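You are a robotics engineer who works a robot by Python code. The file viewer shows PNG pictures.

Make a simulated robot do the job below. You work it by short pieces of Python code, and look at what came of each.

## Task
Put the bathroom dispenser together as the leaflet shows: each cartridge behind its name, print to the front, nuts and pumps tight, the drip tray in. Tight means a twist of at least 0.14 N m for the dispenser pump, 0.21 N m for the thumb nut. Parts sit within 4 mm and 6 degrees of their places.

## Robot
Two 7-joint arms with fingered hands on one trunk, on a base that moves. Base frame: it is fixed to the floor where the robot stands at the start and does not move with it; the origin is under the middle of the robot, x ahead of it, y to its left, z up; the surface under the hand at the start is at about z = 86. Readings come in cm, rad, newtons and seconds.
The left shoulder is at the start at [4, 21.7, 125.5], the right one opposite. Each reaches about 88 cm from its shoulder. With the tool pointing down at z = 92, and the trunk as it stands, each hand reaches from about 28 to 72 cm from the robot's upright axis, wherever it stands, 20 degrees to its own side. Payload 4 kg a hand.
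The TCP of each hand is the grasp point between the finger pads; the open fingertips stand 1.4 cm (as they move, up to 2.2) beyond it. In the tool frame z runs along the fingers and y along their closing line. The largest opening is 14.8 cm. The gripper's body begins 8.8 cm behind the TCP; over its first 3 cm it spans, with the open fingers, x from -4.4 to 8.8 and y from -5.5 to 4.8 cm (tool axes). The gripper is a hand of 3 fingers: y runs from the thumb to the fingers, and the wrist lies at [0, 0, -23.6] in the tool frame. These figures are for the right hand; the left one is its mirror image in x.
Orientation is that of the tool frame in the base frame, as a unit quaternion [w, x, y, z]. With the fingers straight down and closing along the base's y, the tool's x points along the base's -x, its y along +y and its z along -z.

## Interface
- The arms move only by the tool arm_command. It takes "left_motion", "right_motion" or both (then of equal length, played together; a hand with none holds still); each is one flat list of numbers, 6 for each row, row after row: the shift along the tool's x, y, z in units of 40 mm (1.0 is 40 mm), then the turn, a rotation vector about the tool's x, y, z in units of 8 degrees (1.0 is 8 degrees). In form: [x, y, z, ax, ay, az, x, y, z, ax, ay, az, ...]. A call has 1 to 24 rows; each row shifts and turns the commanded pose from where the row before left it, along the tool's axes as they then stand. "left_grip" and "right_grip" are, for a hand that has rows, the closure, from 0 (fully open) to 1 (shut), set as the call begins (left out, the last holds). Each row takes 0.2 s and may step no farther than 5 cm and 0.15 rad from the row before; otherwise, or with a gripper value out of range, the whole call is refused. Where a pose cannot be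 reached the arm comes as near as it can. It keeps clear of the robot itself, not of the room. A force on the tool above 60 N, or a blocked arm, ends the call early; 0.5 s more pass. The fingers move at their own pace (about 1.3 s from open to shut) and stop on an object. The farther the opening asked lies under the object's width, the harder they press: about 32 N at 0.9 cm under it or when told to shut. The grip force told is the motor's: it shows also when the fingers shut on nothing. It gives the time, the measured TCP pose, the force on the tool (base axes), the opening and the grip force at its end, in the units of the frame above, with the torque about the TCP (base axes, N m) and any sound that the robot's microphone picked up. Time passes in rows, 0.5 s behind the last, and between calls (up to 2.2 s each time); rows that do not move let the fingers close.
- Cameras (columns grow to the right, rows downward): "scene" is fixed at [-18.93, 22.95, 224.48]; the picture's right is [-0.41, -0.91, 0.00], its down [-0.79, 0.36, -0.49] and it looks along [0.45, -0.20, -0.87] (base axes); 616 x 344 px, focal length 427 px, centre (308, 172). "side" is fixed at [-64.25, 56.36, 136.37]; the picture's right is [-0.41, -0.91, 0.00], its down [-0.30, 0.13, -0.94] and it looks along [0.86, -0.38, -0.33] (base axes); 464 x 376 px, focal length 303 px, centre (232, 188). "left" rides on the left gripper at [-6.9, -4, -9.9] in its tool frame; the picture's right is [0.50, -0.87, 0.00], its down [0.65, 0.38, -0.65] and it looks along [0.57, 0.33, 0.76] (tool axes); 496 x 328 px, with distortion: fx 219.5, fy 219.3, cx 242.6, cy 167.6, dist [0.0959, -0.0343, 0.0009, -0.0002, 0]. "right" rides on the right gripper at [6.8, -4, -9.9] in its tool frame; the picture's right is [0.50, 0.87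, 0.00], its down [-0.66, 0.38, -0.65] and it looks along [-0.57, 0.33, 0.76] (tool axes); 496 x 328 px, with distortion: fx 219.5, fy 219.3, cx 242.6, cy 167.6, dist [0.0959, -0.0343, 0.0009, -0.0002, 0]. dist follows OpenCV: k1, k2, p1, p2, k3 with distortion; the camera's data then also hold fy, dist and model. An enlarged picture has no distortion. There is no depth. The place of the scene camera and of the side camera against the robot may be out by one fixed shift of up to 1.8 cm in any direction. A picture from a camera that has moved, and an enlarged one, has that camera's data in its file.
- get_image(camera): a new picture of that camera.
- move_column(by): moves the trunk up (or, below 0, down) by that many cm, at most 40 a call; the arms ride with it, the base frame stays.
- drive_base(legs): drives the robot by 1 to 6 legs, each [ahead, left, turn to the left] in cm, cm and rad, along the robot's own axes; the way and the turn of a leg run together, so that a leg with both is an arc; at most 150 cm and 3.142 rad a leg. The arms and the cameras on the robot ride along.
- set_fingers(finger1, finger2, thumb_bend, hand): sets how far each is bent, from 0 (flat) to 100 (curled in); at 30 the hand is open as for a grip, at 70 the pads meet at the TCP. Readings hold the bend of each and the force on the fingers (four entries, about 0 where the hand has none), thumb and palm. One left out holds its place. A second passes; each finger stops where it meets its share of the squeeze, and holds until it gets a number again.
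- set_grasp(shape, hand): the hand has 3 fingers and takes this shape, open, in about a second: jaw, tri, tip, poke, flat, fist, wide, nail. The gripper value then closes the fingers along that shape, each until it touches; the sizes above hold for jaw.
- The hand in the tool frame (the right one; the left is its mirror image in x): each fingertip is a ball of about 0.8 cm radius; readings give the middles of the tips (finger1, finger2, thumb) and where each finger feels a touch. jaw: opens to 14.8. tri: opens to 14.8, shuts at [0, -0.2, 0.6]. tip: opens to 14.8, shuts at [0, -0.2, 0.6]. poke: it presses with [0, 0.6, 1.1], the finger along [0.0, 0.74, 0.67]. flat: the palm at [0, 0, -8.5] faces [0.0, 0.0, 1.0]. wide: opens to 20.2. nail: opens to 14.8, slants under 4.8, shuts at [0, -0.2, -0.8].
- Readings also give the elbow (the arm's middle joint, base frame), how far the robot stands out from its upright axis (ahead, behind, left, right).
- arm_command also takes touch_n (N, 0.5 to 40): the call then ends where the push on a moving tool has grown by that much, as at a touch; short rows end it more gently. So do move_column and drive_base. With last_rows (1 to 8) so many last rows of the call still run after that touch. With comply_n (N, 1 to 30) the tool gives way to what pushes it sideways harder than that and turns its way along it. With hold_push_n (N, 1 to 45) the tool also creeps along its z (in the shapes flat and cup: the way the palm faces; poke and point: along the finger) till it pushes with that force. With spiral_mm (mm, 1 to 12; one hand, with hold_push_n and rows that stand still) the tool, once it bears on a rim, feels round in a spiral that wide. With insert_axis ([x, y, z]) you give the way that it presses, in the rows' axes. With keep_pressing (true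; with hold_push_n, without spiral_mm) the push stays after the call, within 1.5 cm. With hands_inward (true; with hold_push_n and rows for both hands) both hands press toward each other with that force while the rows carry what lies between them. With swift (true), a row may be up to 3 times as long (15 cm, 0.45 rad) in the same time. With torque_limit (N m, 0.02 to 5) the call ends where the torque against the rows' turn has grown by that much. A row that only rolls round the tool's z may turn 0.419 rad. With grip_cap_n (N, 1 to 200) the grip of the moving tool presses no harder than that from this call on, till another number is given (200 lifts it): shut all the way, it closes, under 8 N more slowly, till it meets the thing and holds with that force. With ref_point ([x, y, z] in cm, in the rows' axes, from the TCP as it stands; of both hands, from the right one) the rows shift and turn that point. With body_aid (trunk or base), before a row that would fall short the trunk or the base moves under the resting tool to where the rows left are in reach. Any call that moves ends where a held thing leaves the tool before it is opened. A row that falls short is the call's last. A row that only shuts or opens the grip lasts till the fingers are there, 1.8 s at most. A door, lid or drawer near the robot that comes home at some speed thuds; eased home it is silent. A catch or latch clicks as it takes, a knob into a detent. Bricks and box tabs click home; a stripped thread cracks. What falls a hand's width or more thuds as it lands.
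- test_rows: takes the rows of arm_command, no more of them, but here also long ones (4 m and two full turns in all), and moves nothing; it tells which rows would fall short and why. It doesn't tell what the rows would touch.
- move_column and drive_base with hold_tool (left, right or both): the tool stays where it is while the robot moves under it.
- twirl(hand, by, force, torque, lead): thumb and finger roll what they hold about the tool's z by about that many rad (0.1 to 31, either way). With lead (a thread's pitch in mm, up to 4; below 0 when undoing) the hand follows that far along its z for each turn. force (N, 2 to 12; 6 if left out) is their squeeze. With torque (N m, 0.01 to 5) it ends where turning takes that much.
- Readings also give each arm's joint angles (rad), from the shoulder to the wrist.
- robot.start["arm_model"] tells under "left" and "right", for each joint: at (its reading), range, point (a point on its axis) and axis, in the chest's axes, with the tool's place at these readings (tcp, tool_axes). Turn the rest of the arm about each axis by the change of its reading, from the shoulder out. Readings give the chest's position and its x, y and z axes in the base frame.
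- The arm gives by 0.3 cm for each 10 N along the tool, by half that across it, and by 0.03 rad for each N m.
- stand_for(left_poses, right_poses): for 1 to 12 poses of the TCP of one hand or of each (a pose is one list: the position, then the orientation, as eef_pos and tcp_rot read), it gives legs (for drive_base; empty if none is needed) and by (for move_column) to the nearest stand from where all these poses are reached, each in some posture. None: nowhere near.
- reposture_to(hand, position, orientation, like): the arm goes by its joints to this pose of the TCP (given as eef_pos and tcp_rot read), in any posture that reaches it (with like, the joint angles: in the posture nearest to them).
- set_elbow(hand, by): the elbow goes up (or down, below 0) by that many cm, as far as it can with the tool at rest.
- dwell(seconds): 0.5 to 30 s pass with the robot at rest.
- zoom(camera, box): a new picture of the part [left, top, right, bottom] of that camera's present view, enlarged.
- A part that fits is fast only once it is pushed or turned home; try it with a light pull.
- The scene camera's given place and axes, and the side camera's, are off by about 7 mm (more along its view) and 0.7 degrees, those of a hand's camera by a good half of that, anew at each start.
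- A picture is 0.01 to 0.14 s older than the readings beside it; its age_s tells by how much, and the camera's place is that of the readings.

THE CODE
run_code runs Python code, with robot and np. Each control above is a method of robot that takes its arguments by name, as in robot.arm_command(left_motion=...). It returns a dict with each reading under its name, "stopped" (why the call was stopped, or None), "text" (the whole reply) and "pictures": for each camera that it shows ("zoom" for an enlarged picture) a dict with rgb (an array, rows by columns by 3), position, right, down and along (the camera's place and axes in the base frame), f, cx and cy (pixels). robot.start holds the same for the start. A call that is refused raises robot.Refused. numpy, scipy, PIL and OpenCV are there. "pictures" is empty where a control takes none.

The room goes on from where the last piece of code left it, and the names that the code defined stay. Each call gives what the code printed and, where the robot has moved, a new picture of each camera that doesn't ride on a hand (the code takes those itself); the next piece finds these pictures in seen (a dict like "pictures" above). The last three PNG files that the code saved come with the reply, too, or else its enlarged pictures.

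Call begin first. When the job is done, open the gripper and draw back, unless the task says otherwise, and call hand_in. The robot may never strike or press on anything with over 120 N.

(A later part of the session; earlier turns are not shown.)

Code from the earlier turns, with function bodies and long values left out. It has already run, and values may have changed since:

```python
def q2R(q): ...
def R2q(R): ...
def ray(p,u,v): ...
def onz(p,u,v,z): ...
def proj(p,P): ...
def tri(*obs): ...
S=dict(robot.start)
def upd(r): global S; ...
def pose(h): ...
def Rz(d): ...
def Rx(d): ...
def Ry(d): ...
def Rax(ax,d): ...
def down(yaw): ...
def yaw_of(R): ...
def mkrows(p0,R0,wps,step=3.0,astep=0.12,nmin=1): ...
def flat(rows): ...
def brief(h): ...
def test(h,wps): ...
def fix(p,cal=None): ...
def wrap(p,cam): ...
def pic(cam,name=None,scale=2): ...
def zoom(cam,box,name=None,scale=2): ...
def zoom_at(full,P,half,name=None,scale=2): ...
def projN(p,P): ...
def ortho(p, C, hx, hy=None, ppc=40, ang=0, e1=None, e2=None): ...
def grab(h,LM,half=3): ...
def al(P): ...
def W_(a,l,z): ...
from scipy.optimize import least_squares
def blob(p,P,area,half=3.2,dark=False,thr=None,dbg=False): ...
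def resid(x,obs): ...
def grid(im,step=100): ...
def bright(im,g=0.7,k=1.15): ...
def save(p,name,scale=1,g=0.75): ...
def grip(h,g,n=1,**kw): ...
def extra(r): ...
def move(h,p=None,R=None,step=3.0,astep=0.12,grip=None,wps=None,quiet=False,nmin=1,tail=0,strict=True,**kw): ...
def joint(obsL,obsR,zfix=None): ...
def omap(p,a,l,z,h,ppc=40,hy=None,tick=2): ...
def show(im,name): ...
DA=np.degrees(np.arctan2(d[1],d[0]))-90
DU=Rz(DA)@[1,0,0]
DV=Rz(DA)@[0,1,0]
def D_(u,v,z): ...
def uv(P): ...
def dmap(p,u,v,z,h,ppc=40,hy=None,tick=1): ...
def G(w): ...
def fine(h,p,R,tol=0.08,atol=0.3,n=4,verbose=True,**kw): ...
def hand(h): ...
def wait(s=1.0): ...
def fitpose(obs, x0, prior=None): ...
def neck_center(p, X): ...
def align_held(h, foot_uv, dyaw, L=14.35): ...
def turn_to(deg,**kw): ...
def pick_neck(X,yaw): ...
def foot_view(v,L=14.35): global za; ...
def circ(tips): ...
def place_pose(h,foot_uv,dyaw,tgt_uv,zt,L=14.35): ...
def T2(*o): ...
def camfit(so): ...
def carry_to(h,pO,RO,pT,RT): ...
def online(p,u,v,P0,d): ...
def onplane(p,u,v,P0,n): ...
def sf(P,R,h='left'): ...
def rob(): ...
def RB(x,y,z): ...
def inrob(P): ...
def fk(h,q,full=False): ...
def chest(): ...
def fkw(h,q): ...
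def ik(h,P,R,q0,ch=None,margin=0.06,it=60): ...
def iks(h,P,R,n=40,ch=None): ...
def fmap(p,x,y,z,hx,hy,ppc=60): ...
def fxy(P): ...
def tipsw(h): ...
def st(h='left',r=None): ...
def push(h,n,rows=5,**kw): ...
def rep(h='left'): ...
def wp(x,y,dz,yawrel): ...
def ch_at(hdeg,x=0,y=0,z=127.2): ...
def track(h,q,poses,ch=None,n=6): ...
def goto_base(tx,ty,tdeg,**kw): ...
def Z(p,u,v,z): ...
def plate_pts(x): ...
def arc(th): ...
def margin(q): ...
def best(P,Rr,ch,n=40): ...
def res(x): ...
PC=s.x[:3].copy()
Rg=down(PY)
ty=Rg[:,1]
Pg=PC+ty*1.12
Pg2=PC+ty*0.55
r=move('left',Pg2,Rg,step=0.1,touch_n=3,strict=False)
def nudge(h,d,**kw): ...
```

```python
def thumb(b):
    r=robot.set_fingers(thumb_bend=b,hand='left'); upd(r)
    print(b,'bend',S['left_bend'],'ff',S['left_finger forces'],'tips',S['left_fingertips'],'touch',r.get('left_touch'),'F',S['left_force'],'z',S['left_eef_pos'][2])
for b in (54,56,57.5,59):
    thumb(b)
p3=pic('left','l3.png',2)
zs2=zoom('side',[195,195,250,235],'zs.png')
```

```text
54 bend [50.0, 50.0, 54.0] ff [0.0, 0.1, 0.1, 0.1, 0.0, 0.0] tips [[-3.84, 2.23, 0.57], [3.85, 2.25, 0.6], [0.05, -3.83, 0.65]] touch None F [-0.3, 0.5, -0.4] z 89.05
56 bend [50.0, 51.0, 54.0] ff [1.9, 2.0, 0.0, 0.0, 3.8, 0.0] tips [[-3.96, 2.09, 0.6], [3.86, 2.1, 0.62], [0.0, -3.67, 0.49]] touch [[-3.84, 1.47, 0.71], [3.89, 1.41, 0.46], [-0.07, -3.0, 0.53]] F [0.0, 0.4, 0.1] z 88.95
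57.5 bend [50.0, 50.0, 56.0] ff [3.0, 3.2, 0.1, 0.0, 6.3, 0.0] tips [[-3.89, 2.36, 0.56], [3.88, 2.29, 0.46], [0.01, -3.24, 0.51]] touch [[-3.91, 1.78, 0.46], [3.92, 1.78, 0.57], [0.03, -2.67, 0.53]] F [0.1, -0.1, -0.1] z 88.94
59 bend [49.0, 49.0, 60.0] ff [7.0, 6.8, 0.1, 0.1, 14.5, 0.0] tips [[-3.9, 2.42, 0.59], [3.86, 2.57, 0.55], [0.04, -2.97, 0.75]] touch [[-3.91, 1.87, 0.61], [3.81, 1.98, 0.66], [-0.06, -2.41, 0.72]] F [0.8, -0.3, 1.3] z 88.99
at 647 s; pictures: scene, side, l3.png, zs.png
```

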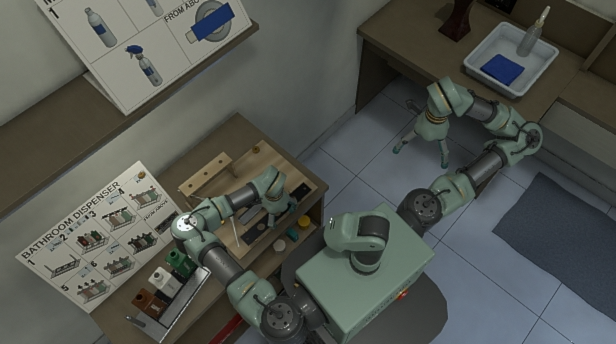

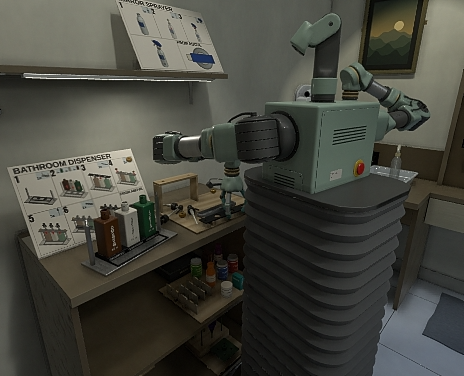

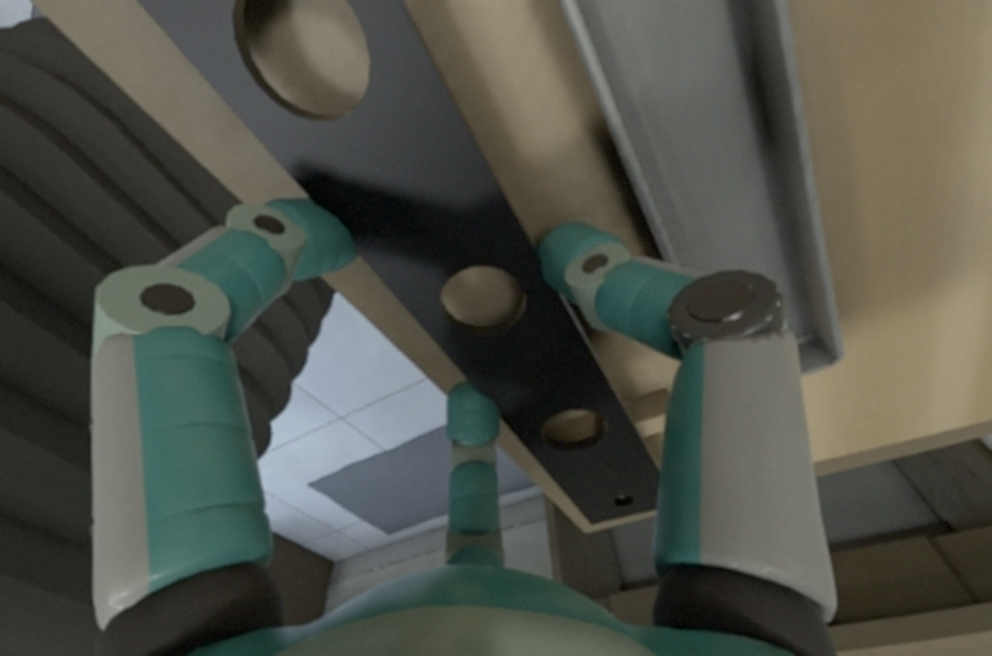

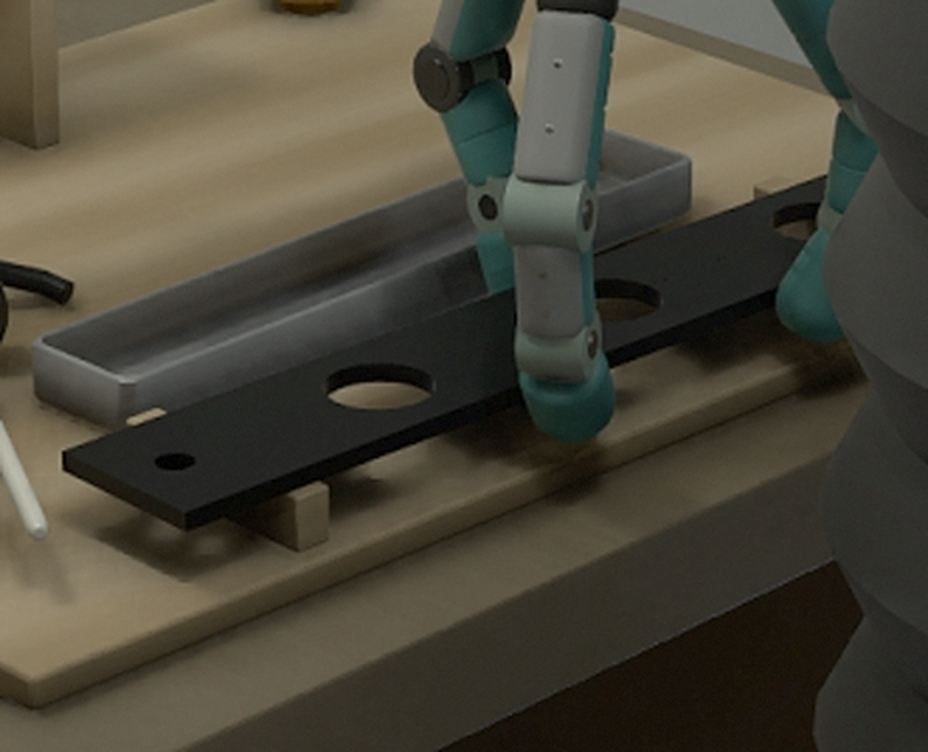

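```python
P,R=pose('left')
r=move('left',P+[0,0,0.9],Rg,step=0.2)
wait(1); rep()
pa=pic('left','l1.png',2)
for i in range(3):
    wait(10); rep()
pb=pic('left','l2.png',2)
zs2=zoom('side',[195,195,250,235],'zs.png')
import cv2
def shift(pa,pb,c,h=22):
    a=cv2.cvtColor(pa['rgb'],cv2.COLOR_RGB2GRAY).astype(np.float32); b=cv2.cvtColor(pb['rgb'],cv2.COLOR_RGB2GRAY).astype(np.float32)
    x,y=c; w=cv2.createHanningWindow((2*h,2*h),cv2.CV_32F)
    return np.round(cv2.phaseCorrelate(a[y-h:y+h,x-h:x+h].copy(),b[y-h:y+h,x-h:x+h].copy(),w)[0],2)
print([shift(pa,pb,c) for c in [(160,45),(241,148),(287,213),(305,250)]])
```

```text
left t 648.7 p [39.93  9.33 89.87] yaw 110.8 tilt 0.4 F [-0.1, -0.5, -0.7] T [0.0, 0.03, 0.0] w 5.24 ff 14.5 q [1.4, 0.215, -1.733, 1.817, -2.313, 1.714, 1.216] elb [31.2, 35.79, 118.21] stop None
t 649.7 P [39.94, 9.32, 89.88] F [-0.04, -0.02, -1.41] T [0.01, -0.02, -0.01] w 5.24 ff [7.1, 7.0, 0.1, 0.1, 14.1, 0.0] tips [[-3.9, 2.42, 0.59], [3.86, 2.57, 0.55], [0.04, -2.97, 0.75]] touch [[-3.96, 1.91, 0.57], [3.91, 1.97, 0.62], [-0.06, -2.36, 0.68]]
t 659.7 P [39.94, 9.32, 89.88] F [0.04, -0.03, -1.43] T [0.02, 0.03, -0.01] w 5.24 ff [7.0, 7.1, 0.0, 0.0, 14.1, 0.1] tips [[-3.9, 2.42, 0.59], [3.86, 2.57, 0.55], [0.04, -2.97, 0.75]] touch [[-3.85, 1.83, 0.63], [3.94, 2.02, 0.65], [-0.02, -2.38, 0.68]]
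t 669.7 P [39.94, 9.32, 89.88] F [0.05, -0.01, -1.47] T [0.0, 0.01, 0.03] w 5.24 ff [7.1, 7.0, 0.1, 0.0, 14.0, 0.0] tips [[-3.9, 2.42, 0.59], [3.86, 2.57, 0.55], [0.04, -2.97, 0.75]] touch [[-3.89, 1.9, 0.62], [3.98, 2.05, 0.62], [0.03, -2.4, 0.71]]
t 679.7 P [39.94, 9.32, 89.88] F [0.08, -0.09, -1.5] T [-0.02, -0.02, 0.03] w 5.24 ff [7.0, 7.1, 0.0, 0.0, 14.1, 0.0] tips [[-3.9, 2.42, 0.59], [3.86, 2.57, 0.55], [0.04, -2.97, 0.75]] touch [[-3.91, 1.97, 0.52], [3.93, 2.06, 0.57], [-0.03, -2.43, 0.72]]
[array([0.41, 0.52]), array([0.53, 0.42]), array([0.23, 0.4 ]), array([0.32, 0.53])]
at 680 s; pictures: scene, side, l1.png, l2.png, zs.png
```

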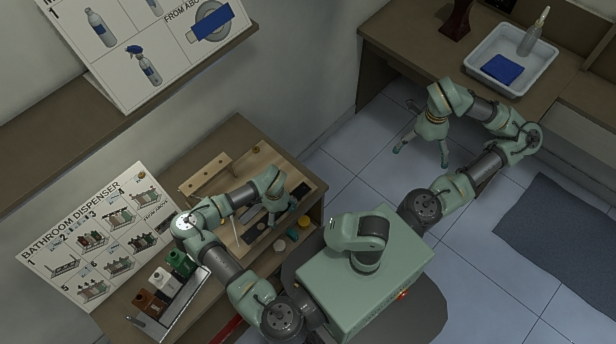

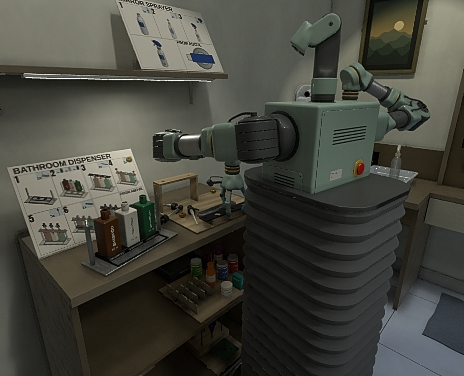

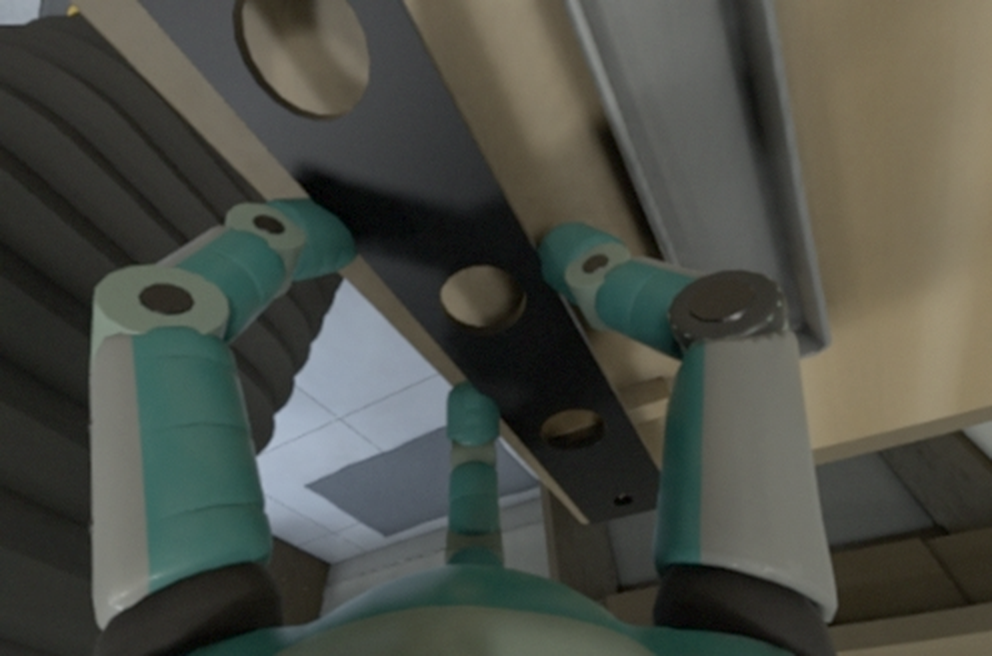

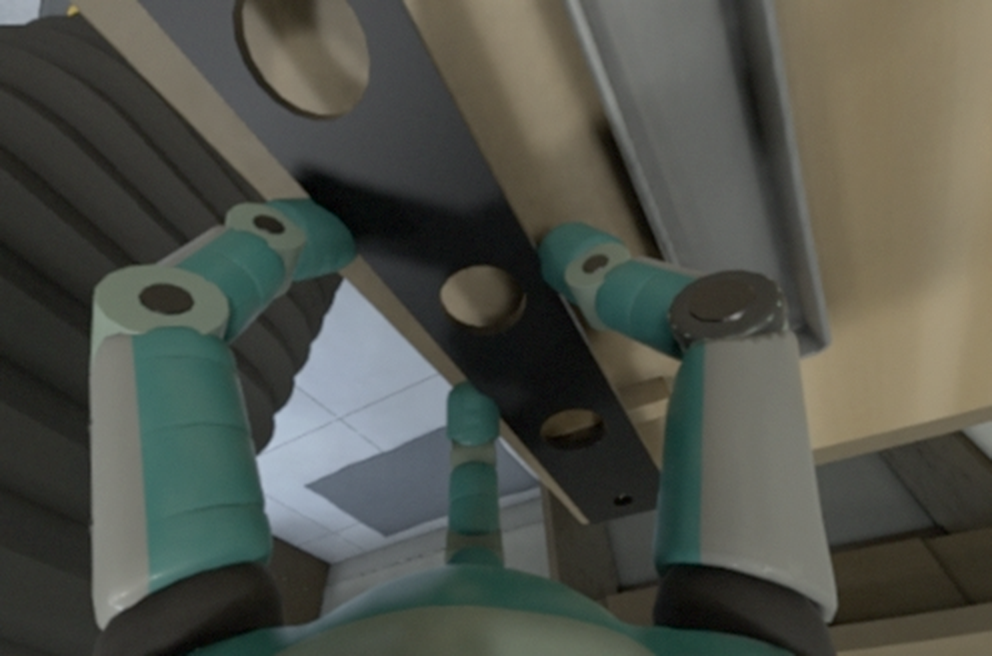

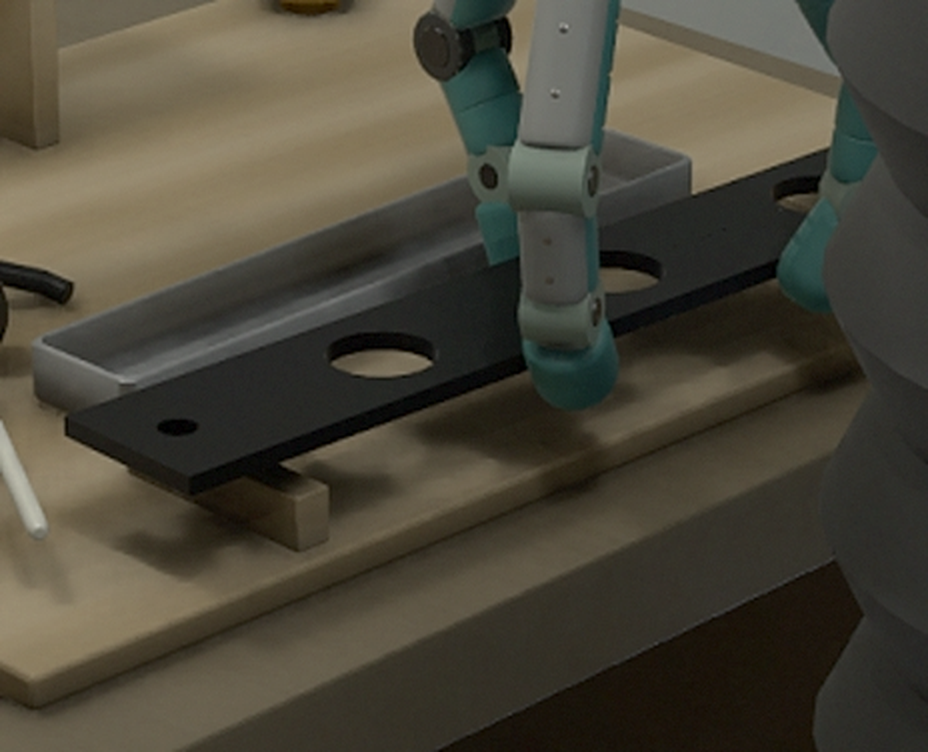

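```python
P,R=pose('left')
Rd=down(DA+90)
off=np.array([0,-0.25,0.67])
Ph=D_(0.07,0,103.6)-Rd@off
path=[(P+[0,0,6],Rg),(W_(44,-2,106),down(114)),(W_(46,15,106.5),down(120)),(Ph+[0,0,2],Rd),(Ph,Rd)]
t=test('left',path)['text']; print(t)
assert t.startswith('every')
r=move('left',wps=path,step=1.5,astep=0.04)
fine('left',Ph,Rd); wait(0.5); rep()
p3=pic('left','l3.png',2)
zs2=zoom('side',[70,180,170,261],'zs.png')
```

```text
every row is in reach
left fingertips at the last pose, as now bent (base frame): [[26.5, 52.4, 103.6], [30.7, 45.8, 103.6], [33.1, 52.2, 103.5]]
left t 689.4 p [ 30.63  50.42 104.25] yaw 123.8 tilt 0.3 F [1.0, -0.2, -1.3] T [0.01, 0.0, 0.02] w 5.19 ff 13.3 q [1.794, 1.236, -1.763, 1.881, -2.108, 1.911, 0.356] elb [3.46, 58.03, 127.71] stop None
fine 3 err [-0.084  0.11  -0.02 ] ang 0.38 F [-0.3, 0.4, -1.5]
t 692.8 P [30.4, 50.41, 104.25] F [-0.04, 0.13, -1.47] T [0.02, 0.0, -0.01] w 5.19 ff [7.1, 6.9, 0.0, 0.0, 13.9, 0.0] tips [[-3.9, 2.42, 0.59], [3.86, 2.57, 0.55], [0.04, -2.97, 0.75]] touch [[-3.85, 1.94, 0.67], [3.97, 2.0, 0.63], [-0.03, -2.47, 0.71]]
at 693 s; pictures: scene, side, l3.png, zs.png
```

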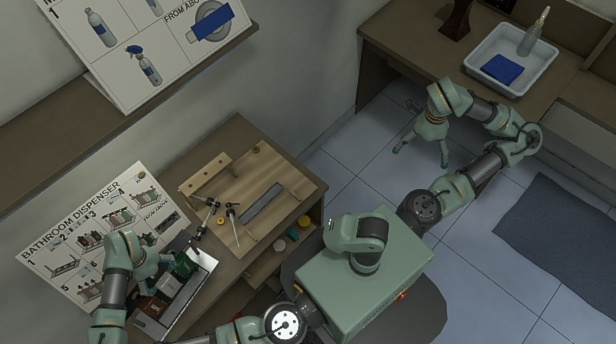

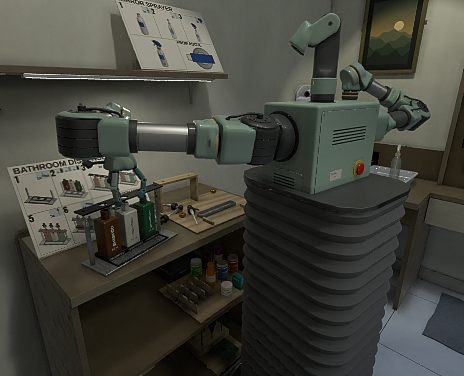

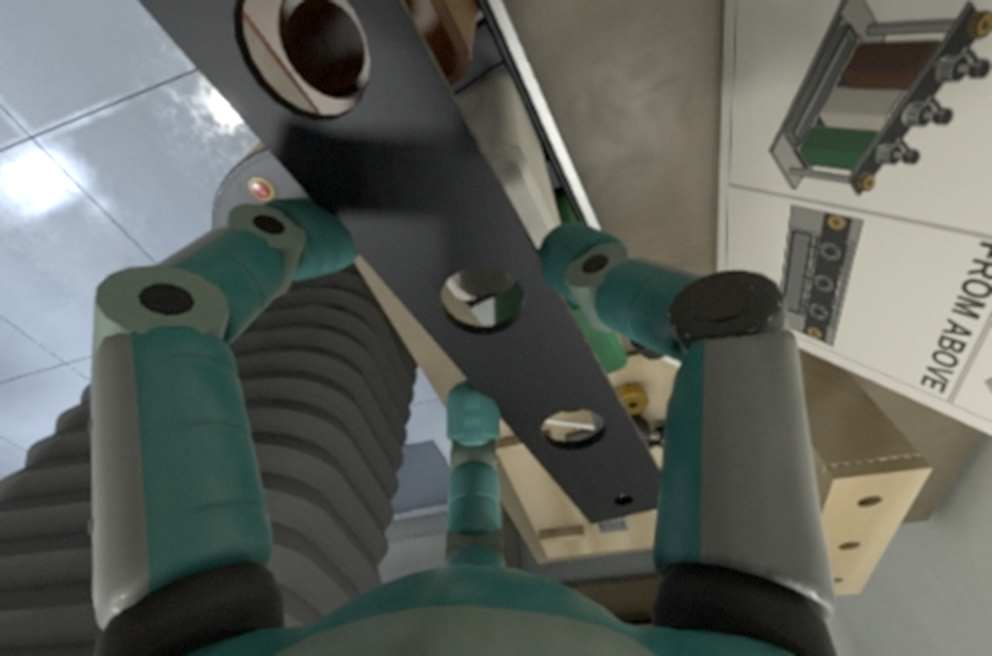

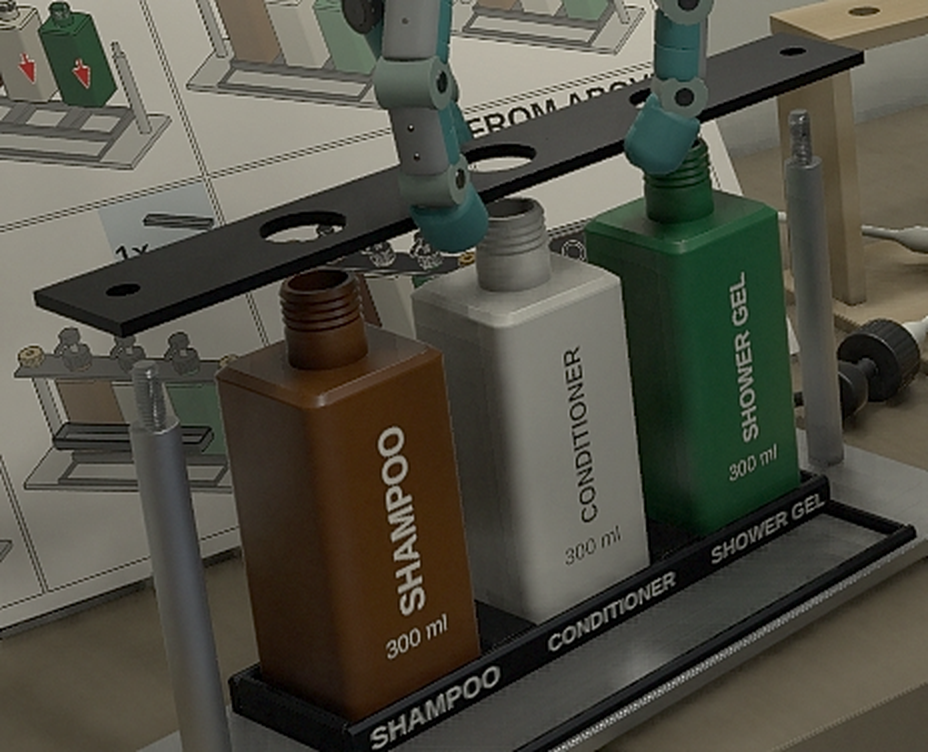

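```python
zL=zoom('side',[70,200,116,237],'zL.png')
zR=zoom('side',[130,176,176,213],'zR.png')
zl=zoom('left',[255,190,345,275],'zl.png')
for nm,p,X in [('L',zL,D_(0.07,13.47,101.5)),('R',zR,D_(0.07,-13.47,101.5)),('Ls',zL,D_(0.07,13.47,99.5)),('Rs',zR,D_(0.07,-13.47,99.5)),('brown',zL,D_(0.05,7.4,101.88))]:
    print(nm,np.round(np.array(proj(p,X)).ravel()[:2]*2,1))
```

```text
L [321.9 380.3]
R [522.9 321.3]
Ls [343.7 509.5]
Rs [531.9 428. ]
brown [695.9 212. ]
at 693 s; pictures: zL.png, zR.png, zl.png
```

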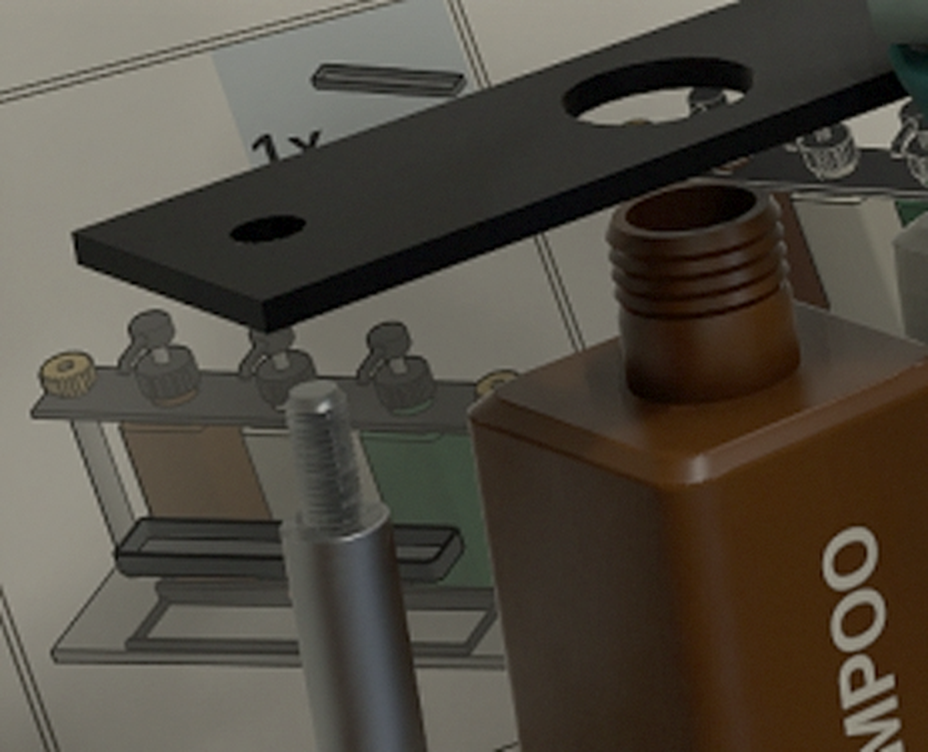

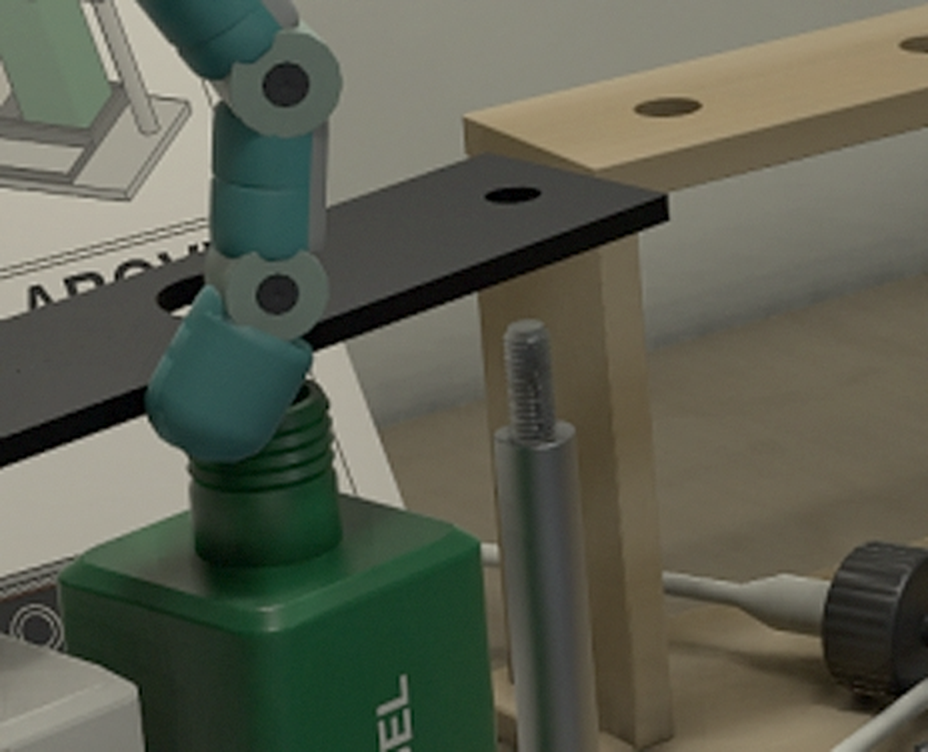

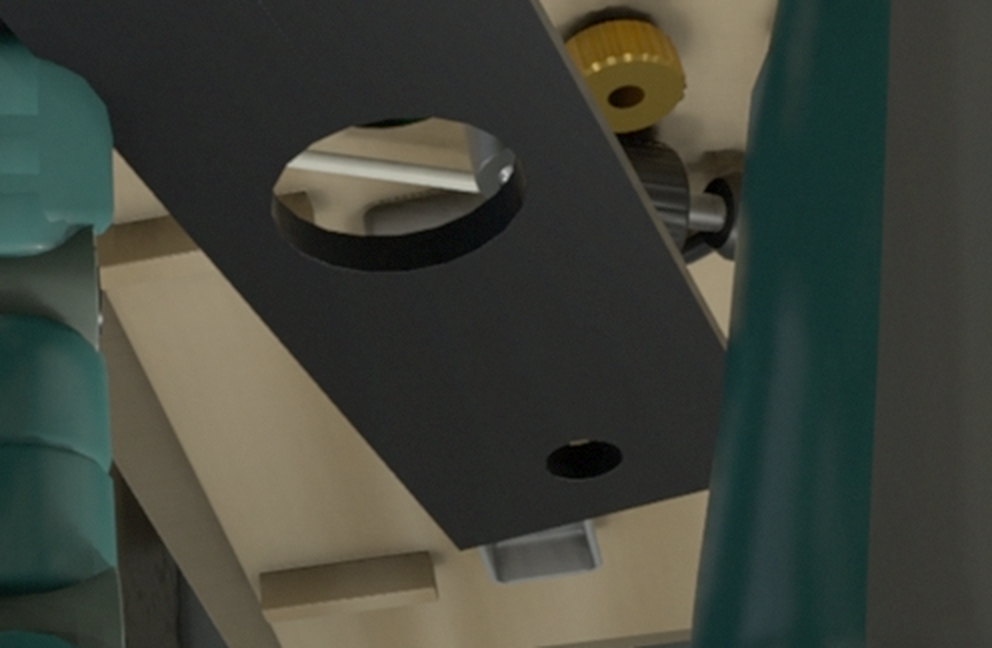

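```python
def P2(p,X): return np.array(proj(p,X)).ravel()[:2]*2
def ell_center(p,f,s0,r,n=0.2):
    pts=np.array([P2(p,f(s0+r*np.cos(a),r*np.sin(a),n)) for a in np.linspace(0,2*np.pi,72,endpoint=False)])
    return (pts.min(0)+pts.max(0))/2, pts.min(0), pts.max(0)
offL=np.mean([np.array([314,391])-P2(zL,D_(0.07,13.47,101.5)),np.array([336,520])-P2(zL,D_(0.07,13.47,99.5))],0)
offR=np.mean([np.array([525,327])-P2(zR,D_(0.07,-13.47,101.5)),np.array([535,433])-P2(zR,D_(0.07,-13.47,99.5))],0)
print(offL,offR)
zl2=zoom('left',[95,0,275,180],'zl2.png')
def res(x,ws=1.0,wl=1.0,useoff=True):
    f=plate_pts(x); o=[]
    k=1.0 if useoff else 0
    for uv_,X in [((268,228.5),(13.5,0,.2)),((74,233),(15,-2.185,.2)),((265,302),(15,2.185,.2)),((658,92),(7.4,0,.2))]: o+=list((P2(zL,f(*X))+k*offL-uv_)/75*ws)
    for uv_,X in [((513,195),(-13.5,0,.2)),((668,195),(-15,2.185,.2))]: o+=list((P2(zR,f(*X))+k*offR-uv_)/60*ws)
    o+=list((ell_center(zl,f,-13.5,0.45)[0]-(584,458.5))/95*wl)
    o+=list((ell_center(zl,f,-7.4,1.28)[0]-(398,194))/115*wl)
    o+=list((P2(zl,f(-15,2.185,.2))-(461,549))/90*wl)
    o+=list((ell_center(p3,f,0,1.28)[0]-(482,297))/33*wl)
    c,lo,hi=ell_center(p3,f,7.4,1.28); o+=[(c[0]-303)/48*wl,(hi[1]-120)/48*wl]
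    return np.array(o)
for kw in [dict(),dict(useoff=False),dict(ws=0.01),dict(wl=0.01)]:
    s=least_squares(res,np.r_[D_(0,0,103.6),124,0,0],kwargs=kw); f=plate_pts(s.x)
    print(kw,np.round(uv(s.x[:3]),2),np.round(s.x[3:]-[DA+90,0,0],2),'L',np.round(uv(f(13.5,0,-.2)),2),'R',np.round(uv(f(-13.5,0,-.2)),2)); print('   ',np.round(s.fun,2))
print('post in left cam',P2(zl,D_(0.07,-13.47,99.5)),P2(zl,D_(0.07,-13.47,101.5)))
```

```text
[-7.8   10.639] [2.564 5.33 ]
{} [  0.09   0.13 103.73] [-0.59  0.16 -0.1 ] L [  0.23  13.63 103.56] R [ -0.05 -13.37 103.51]
    [ 0.01  0.03  0.02 -0.   -0.06  0.   -0.02  0.03  0.03  0.07  0.    0.05  0.04  0.03  0.04  0.02  0.03  0.04  0.03  0.11 -0.06 -0.06]
{'useoff': False} [  0.11   0.17 103.65] [-0.86 -0.02  0.16] L [  0.32  13.67 103.42] R [ -0.09 -13.33 103.49]
    [ 0.06  0.01  0.08 -0.03 -0.02 -0.01  0.03 -0.02 -0.    0.02 -0.04 -0.   -0.02  0.01  0.01 -0.02 -0.03  0.02  0.03  0.03 -0.01 -0.14]
{'ws': 0.01} [ -0.01   0.06 103.47] [-0.34 -0.94  0.71] L [  0.08  13.56 103.1 ] R [ -0.08 -13.44 103.44]
    [ 0.    0.    0.    0.    0.    0.    0.    0.    0.    0.    0.    0.    0.    0.01 -0.01 -0.04  0.01  0.   -0.02  0.05  0.01 -0.03]
{'wl': 0.01} [ -0.49   0.55 104.03] [ 0.12 -0.1  -0.27] L [ -0.52  14.05 103.89] R [ -0.46 -12.95 103.77]
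    [ 0.03  0.02 -0.01 -0.01 -0.01 -0.   -0.01  0.    0.    0.01 -0.   -0.01 -0.    0.   -0.    0.   -0.    0.   -0.01  0.   -0.01 -0.  ]
post in left cam [526.731 175.384] [556.906 295.567]
at 693 s; pictures: zl2.png
```

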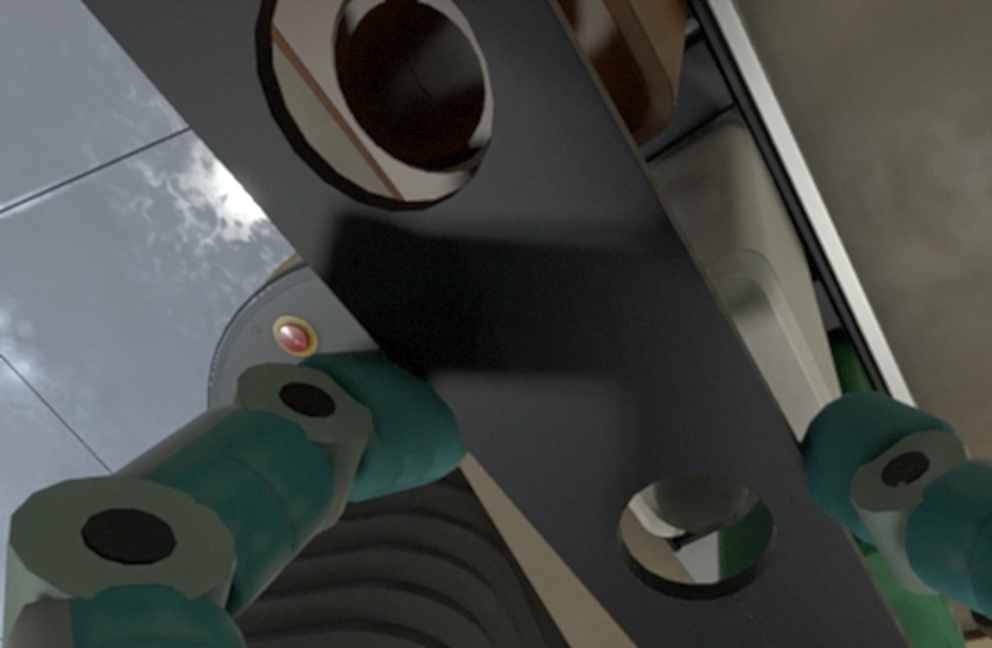

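```python
s=least_squares(res,np.r_[D_(0,0,103.6),124,0,0])
P,R=pose('left')
Rp=Rz(s.x[3])@Rax(np.array([0,1.,0]),s.x[5])@Rax(np.array([1.,0,0]),s.x[4])
T_R=R.T@Rp; T_p=R.T@(s.x[:3]-P); print(T_p)
def holes():
    P,R=pose('left'); C=P+R@T_p; Rp=R@T_R
    return uv(C+Rp@np.array([13.5,0,-0.2])),uv(C+Rp@np.array([-13.5,0,-0.2]))
def step6(h,d,w,**kw):
    P,R=pose(h); v=R.T@np.array(d)/4.0; a=R.T@np.array(w)/8.0
    r=robot.arm_command(**{h+'_motion':[float(x) for x in np.r_[v,a]]+[0.0]*6},**kw); upd(r); return r
UL,UR=0.07,0.10
def align_plate(zb,n=8,tol=0.05,gain=0.8,**kw):
    for i in range(n):
        Lh,Rh_=holes(); eL=np.array([UL,13.5,zb])-Lh; eR=np.array([UR,-13.5,zb])-Rh_
        print(i,np.round(eL,2),np.round(eR,2))
        if max(abs(eL[:2]).max(),abs(eR[:2]).max())<tol and max(abs(eL[2]),abs(eR[2]))<0.13: return True
        m=(eL+eR)/2; d=DU*m[0]+DV*m[1]+np.array([0,0,m[2]])
        w=np.array([0,0,np.degrees((eR[0]-eL[0])/27)])+DU*np.degrees((eL[2]-eR[2])/27)
        r=step6('left',d*gain,w*gain,**kw)
        if r['stopped']: print(r['stopped']); return False
Rt=Rz(DA+90)@T_R.T
Pt=D_(0.08,0,102.55)-Rt@T_p
r=move('left',Pt,Rt,step=0.3,astep=0.02)
align_plate(102.35)
zL=zoom('side',[70,200,116,237],'zL.png')
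zR=zoom('side',[130,176,176,213],'zR.png')
zl2=zoom('left',[95,0,335,260],'zl2.png')
```

```text
[-0.008 -0.303  0.517]
left t 693.9 p [ 30.67  50.4  102.99] yaw 124.5 tilt 0.1 F [0.0, -0.8, -0.8] T [-0.03, 0.01, 0.04] w 5.19 ff 13.8 q [1.761, 1.243, -1.756, 1.901, -2.115, 1.876, 0.401] elb [3.85, 57.74, 127.4] stop None
0 [-0.31  0.02 -0.03] [-0.15  0.02  0.19]
1 [0.27 0.   0.02] [0.19 0.   0.02]
2 [-0.09  0.07 -0.09] [-0.17  0.07 -0.04]
3 [0.11 0.01 0.02] [0.03 0.01 0.07]
4 [-0.01  0.01  0.08] [ 0.03  0.01 -0.01]
at 697 s; pictures: scene, side, zL.png, zR.png, zl2.png
```

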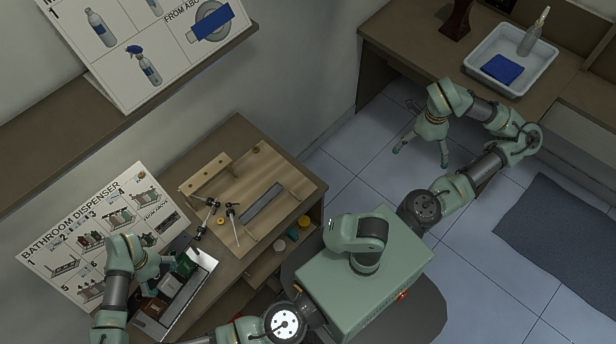

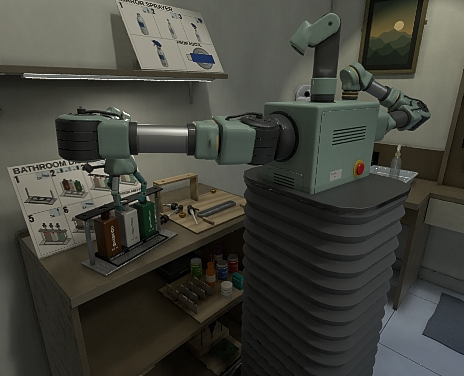

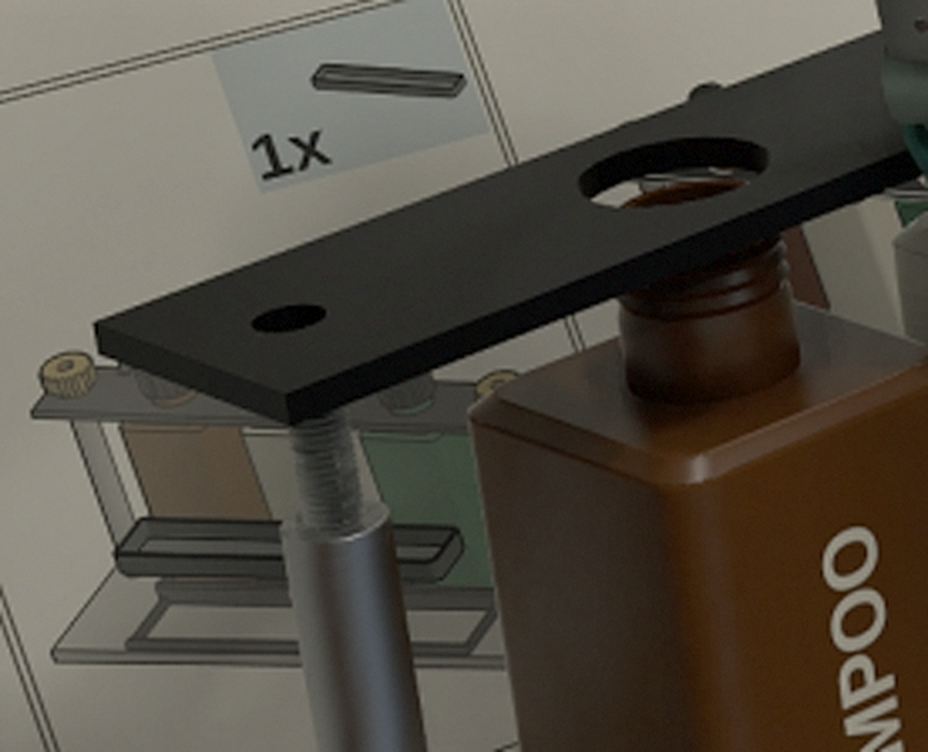

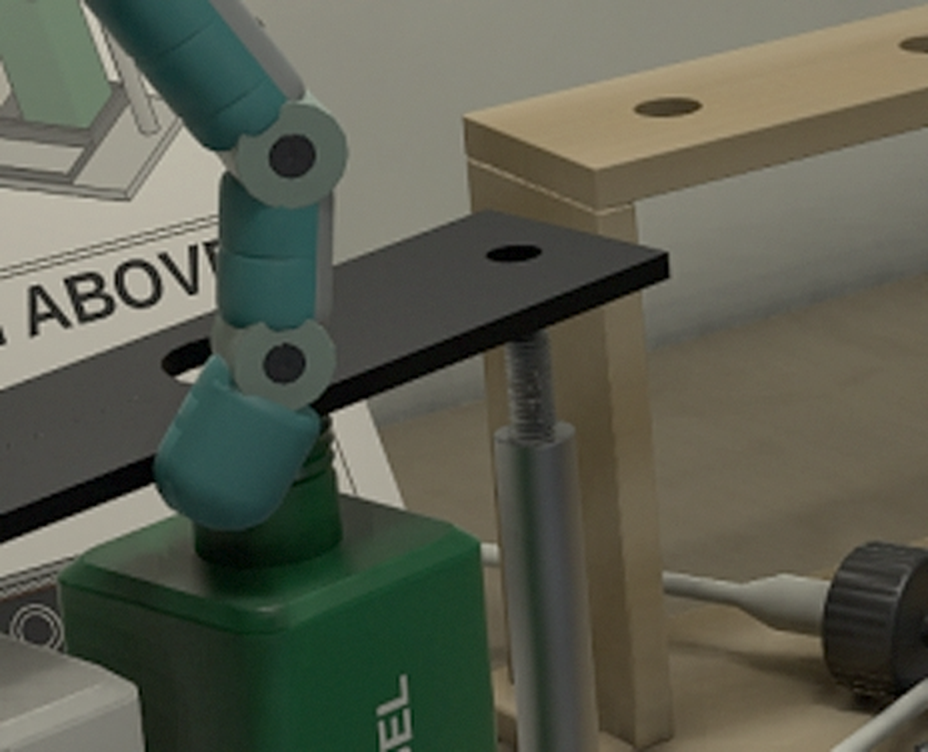

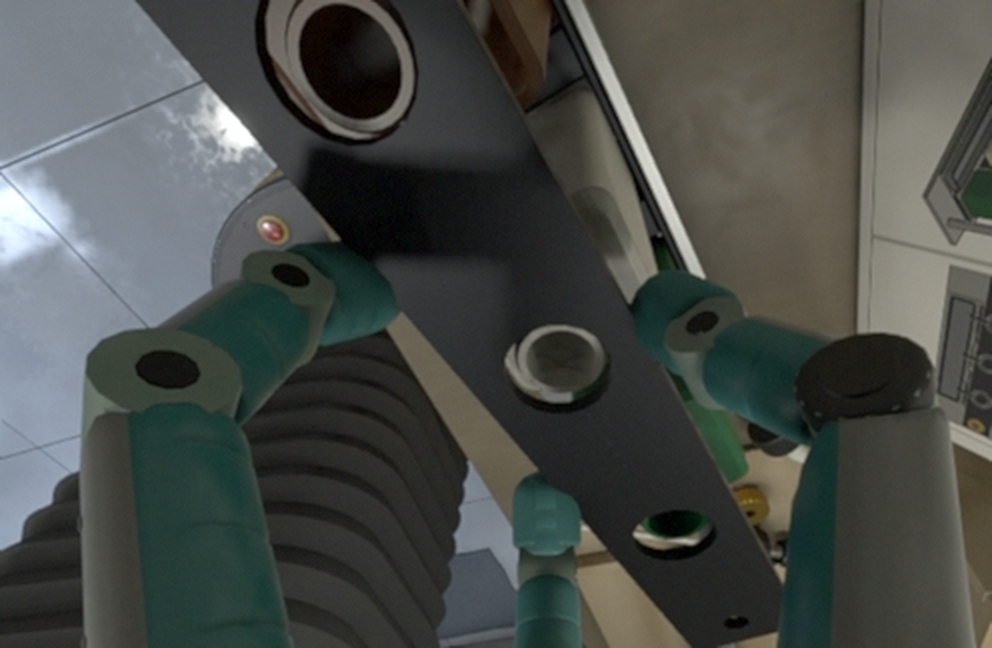

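```python
P,R=pose('left'); C=P+R@T_p; Rp=R@T_R
def inplate(X): return np.round(Rp.T@(X-C),2)
zl3=zoom('left',[100,0,220,80],'zl3.png')
zl4=zoom('left',[205,120,325,230],'zl4.png')
for nm,uv_ in [('brown',(349,63)),('white',(561,361))]:
    X=onz(zl2,uv_[0]/2,uv_[1]/2,101.88); print(nm,np.round(uv(X),2),inplate(X))
from PIL import Image, ImageDraw
def overlay(p,circles,name):
    im=Image.fromarray((255*(p['rgb']/255.)**0.65).astype(np.uint8)).resize((p['rgb'].shape[1]*2,p['rgb'].shape[0]*2),Image.BICUBIC); d=ImageDraw.Draw(im)
    for pts,col in circles:
        for X in pts:
            u,v=P2(p,X); d.ellipse([u-1.2,v-1.2,u+1.2,v+1.2],fill=col)
    im.save(name)
def ring(Cc,r,e1=np.array([1.,0,0]),e2=np.array([0,1.,0]),n=24): return [Cc+r*(np.cos(a)*e1+np.sin(a)*e2) for a in np.linspace(0,2*np.pi,n,endpoint=False)]
cs=[]
for s0 in (7.4,0,-7.4):
    cs.append((ring(C+Rp@np.array([s0,0,0.2]),1.28),'red'))
    X=C+Rp@np.array([s0,0,0]); X[2]=101.88; cs.append((ring(X,0.85),'cyan'))
overlay(zl3,cs,'zl3.png'); overlay(zl4,cs,'zl4.png')
```

```text
brown [ -0.13   7.48 101.88] [ 7.49  0.2  -0.61]
white [ -0.07  -0.03 101.88] [-0.02  0.14 -0.63]
at 697 s; pictures: zl3.png, zl4.png
```

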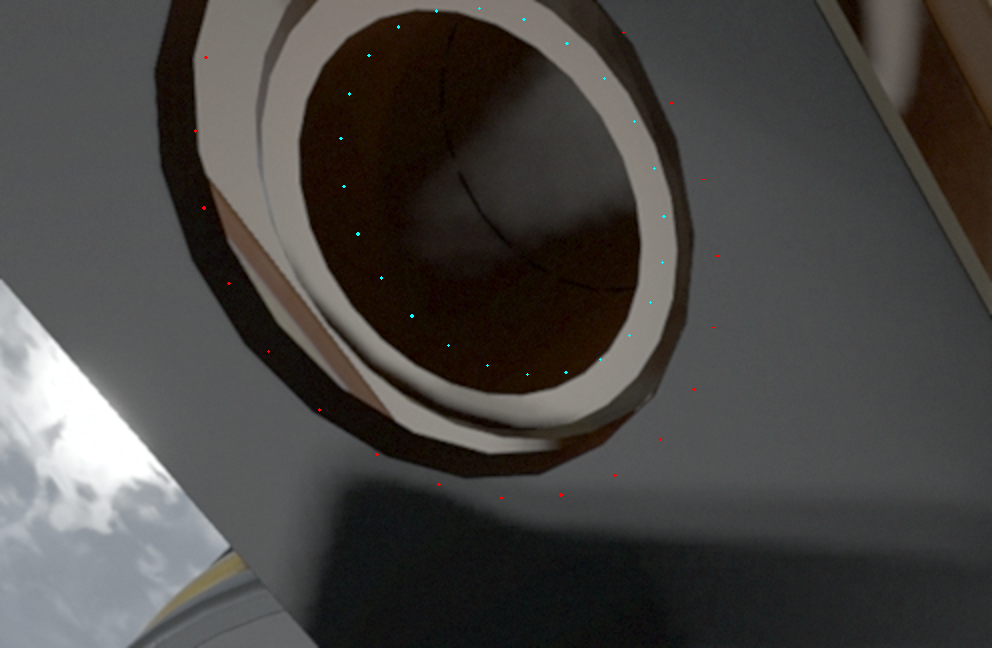

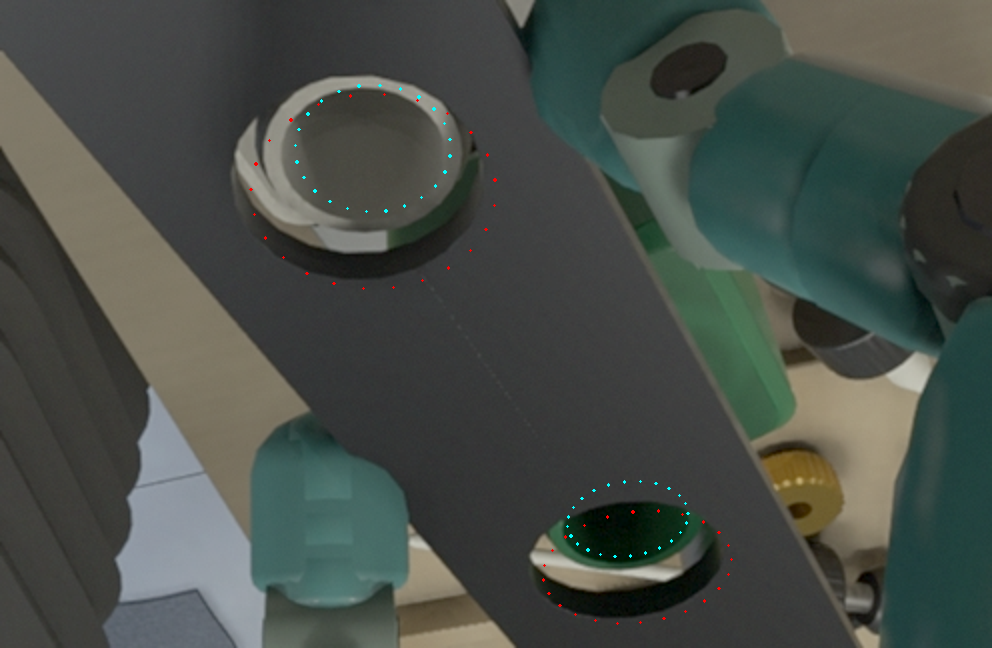

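```python
UL,UR,VO=0.05,0.16,-0.13
def align_plate(zb,n=8,tol=0.05,gain=0.6,**kw):
    for i in range(n):
        Lh,Rh_=holes(); eL=np.array([UL,13.5+VO,zb])-Lh; eR=np.array([UR,-13.5+VO,zb])-Rh_
        print(i,np.round(eL,2),np.round(eR,2))
        if max(abs(eL[:2]).max(),abs(eR[:2]).max())<tol and max(abs(eL[2]),abs(eR[2]))<0.13: return True
        m=(eL+eR)/2; d=DU*m[0]+DV*m[1]+np.array([0,0,m[2]])
        w=np.array([0,0,np.degrees((eR[0]-eL[0])/27)])+DU*np.degrees((eL[2]-eR[2])/27)
        r=step6('left',d*gain,w*gain,**kw)
        if r['stopped']: print(r['stopped']); return False
print(align_plate(102.35,n=10))
zL=zoom('side',[70,200,116,237],'zL.png')
zR=zoom('side',[130,176,176,213],'zR.png')
zl2=zoom('left',[95,0,335,260],'zl2.png')
```

```text
0 [-0.03 -0.12  0.08] [ 0.09 -0.12 -0.01]
1 [-0.22 -0.08 -0.01] [-0.09 -0.08 -0.1 ]
2 [ 0.04  0.05 -0.05] [ 0.16  0.05 -0.14]
3 [ 0.06  0.01 -0.16] [0.1  0.01 0.04]
4 [-0.02 -0.05  0.2 ] [-0.02 -0.05  0.15]
5 [-0.09 -0.05 -0.08] [-0.09 -0.05 -0.13]
6 [-0.05 -0.05 -0.03] [-0.05 -0.05 -0.08]
7 [ 0.09  0.08 -0.  ] [ 0.09  0.08 -0.05]
8 [ 0.02 -0.09 -0.07] [ 0.02 -0.09  0.05]
9 [-0.04  0.01  0.04] [-0.04  0.01 -0.01]
True
at 702 s; pictures: scene, side, zL.png, zR.png, zl2.png
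```

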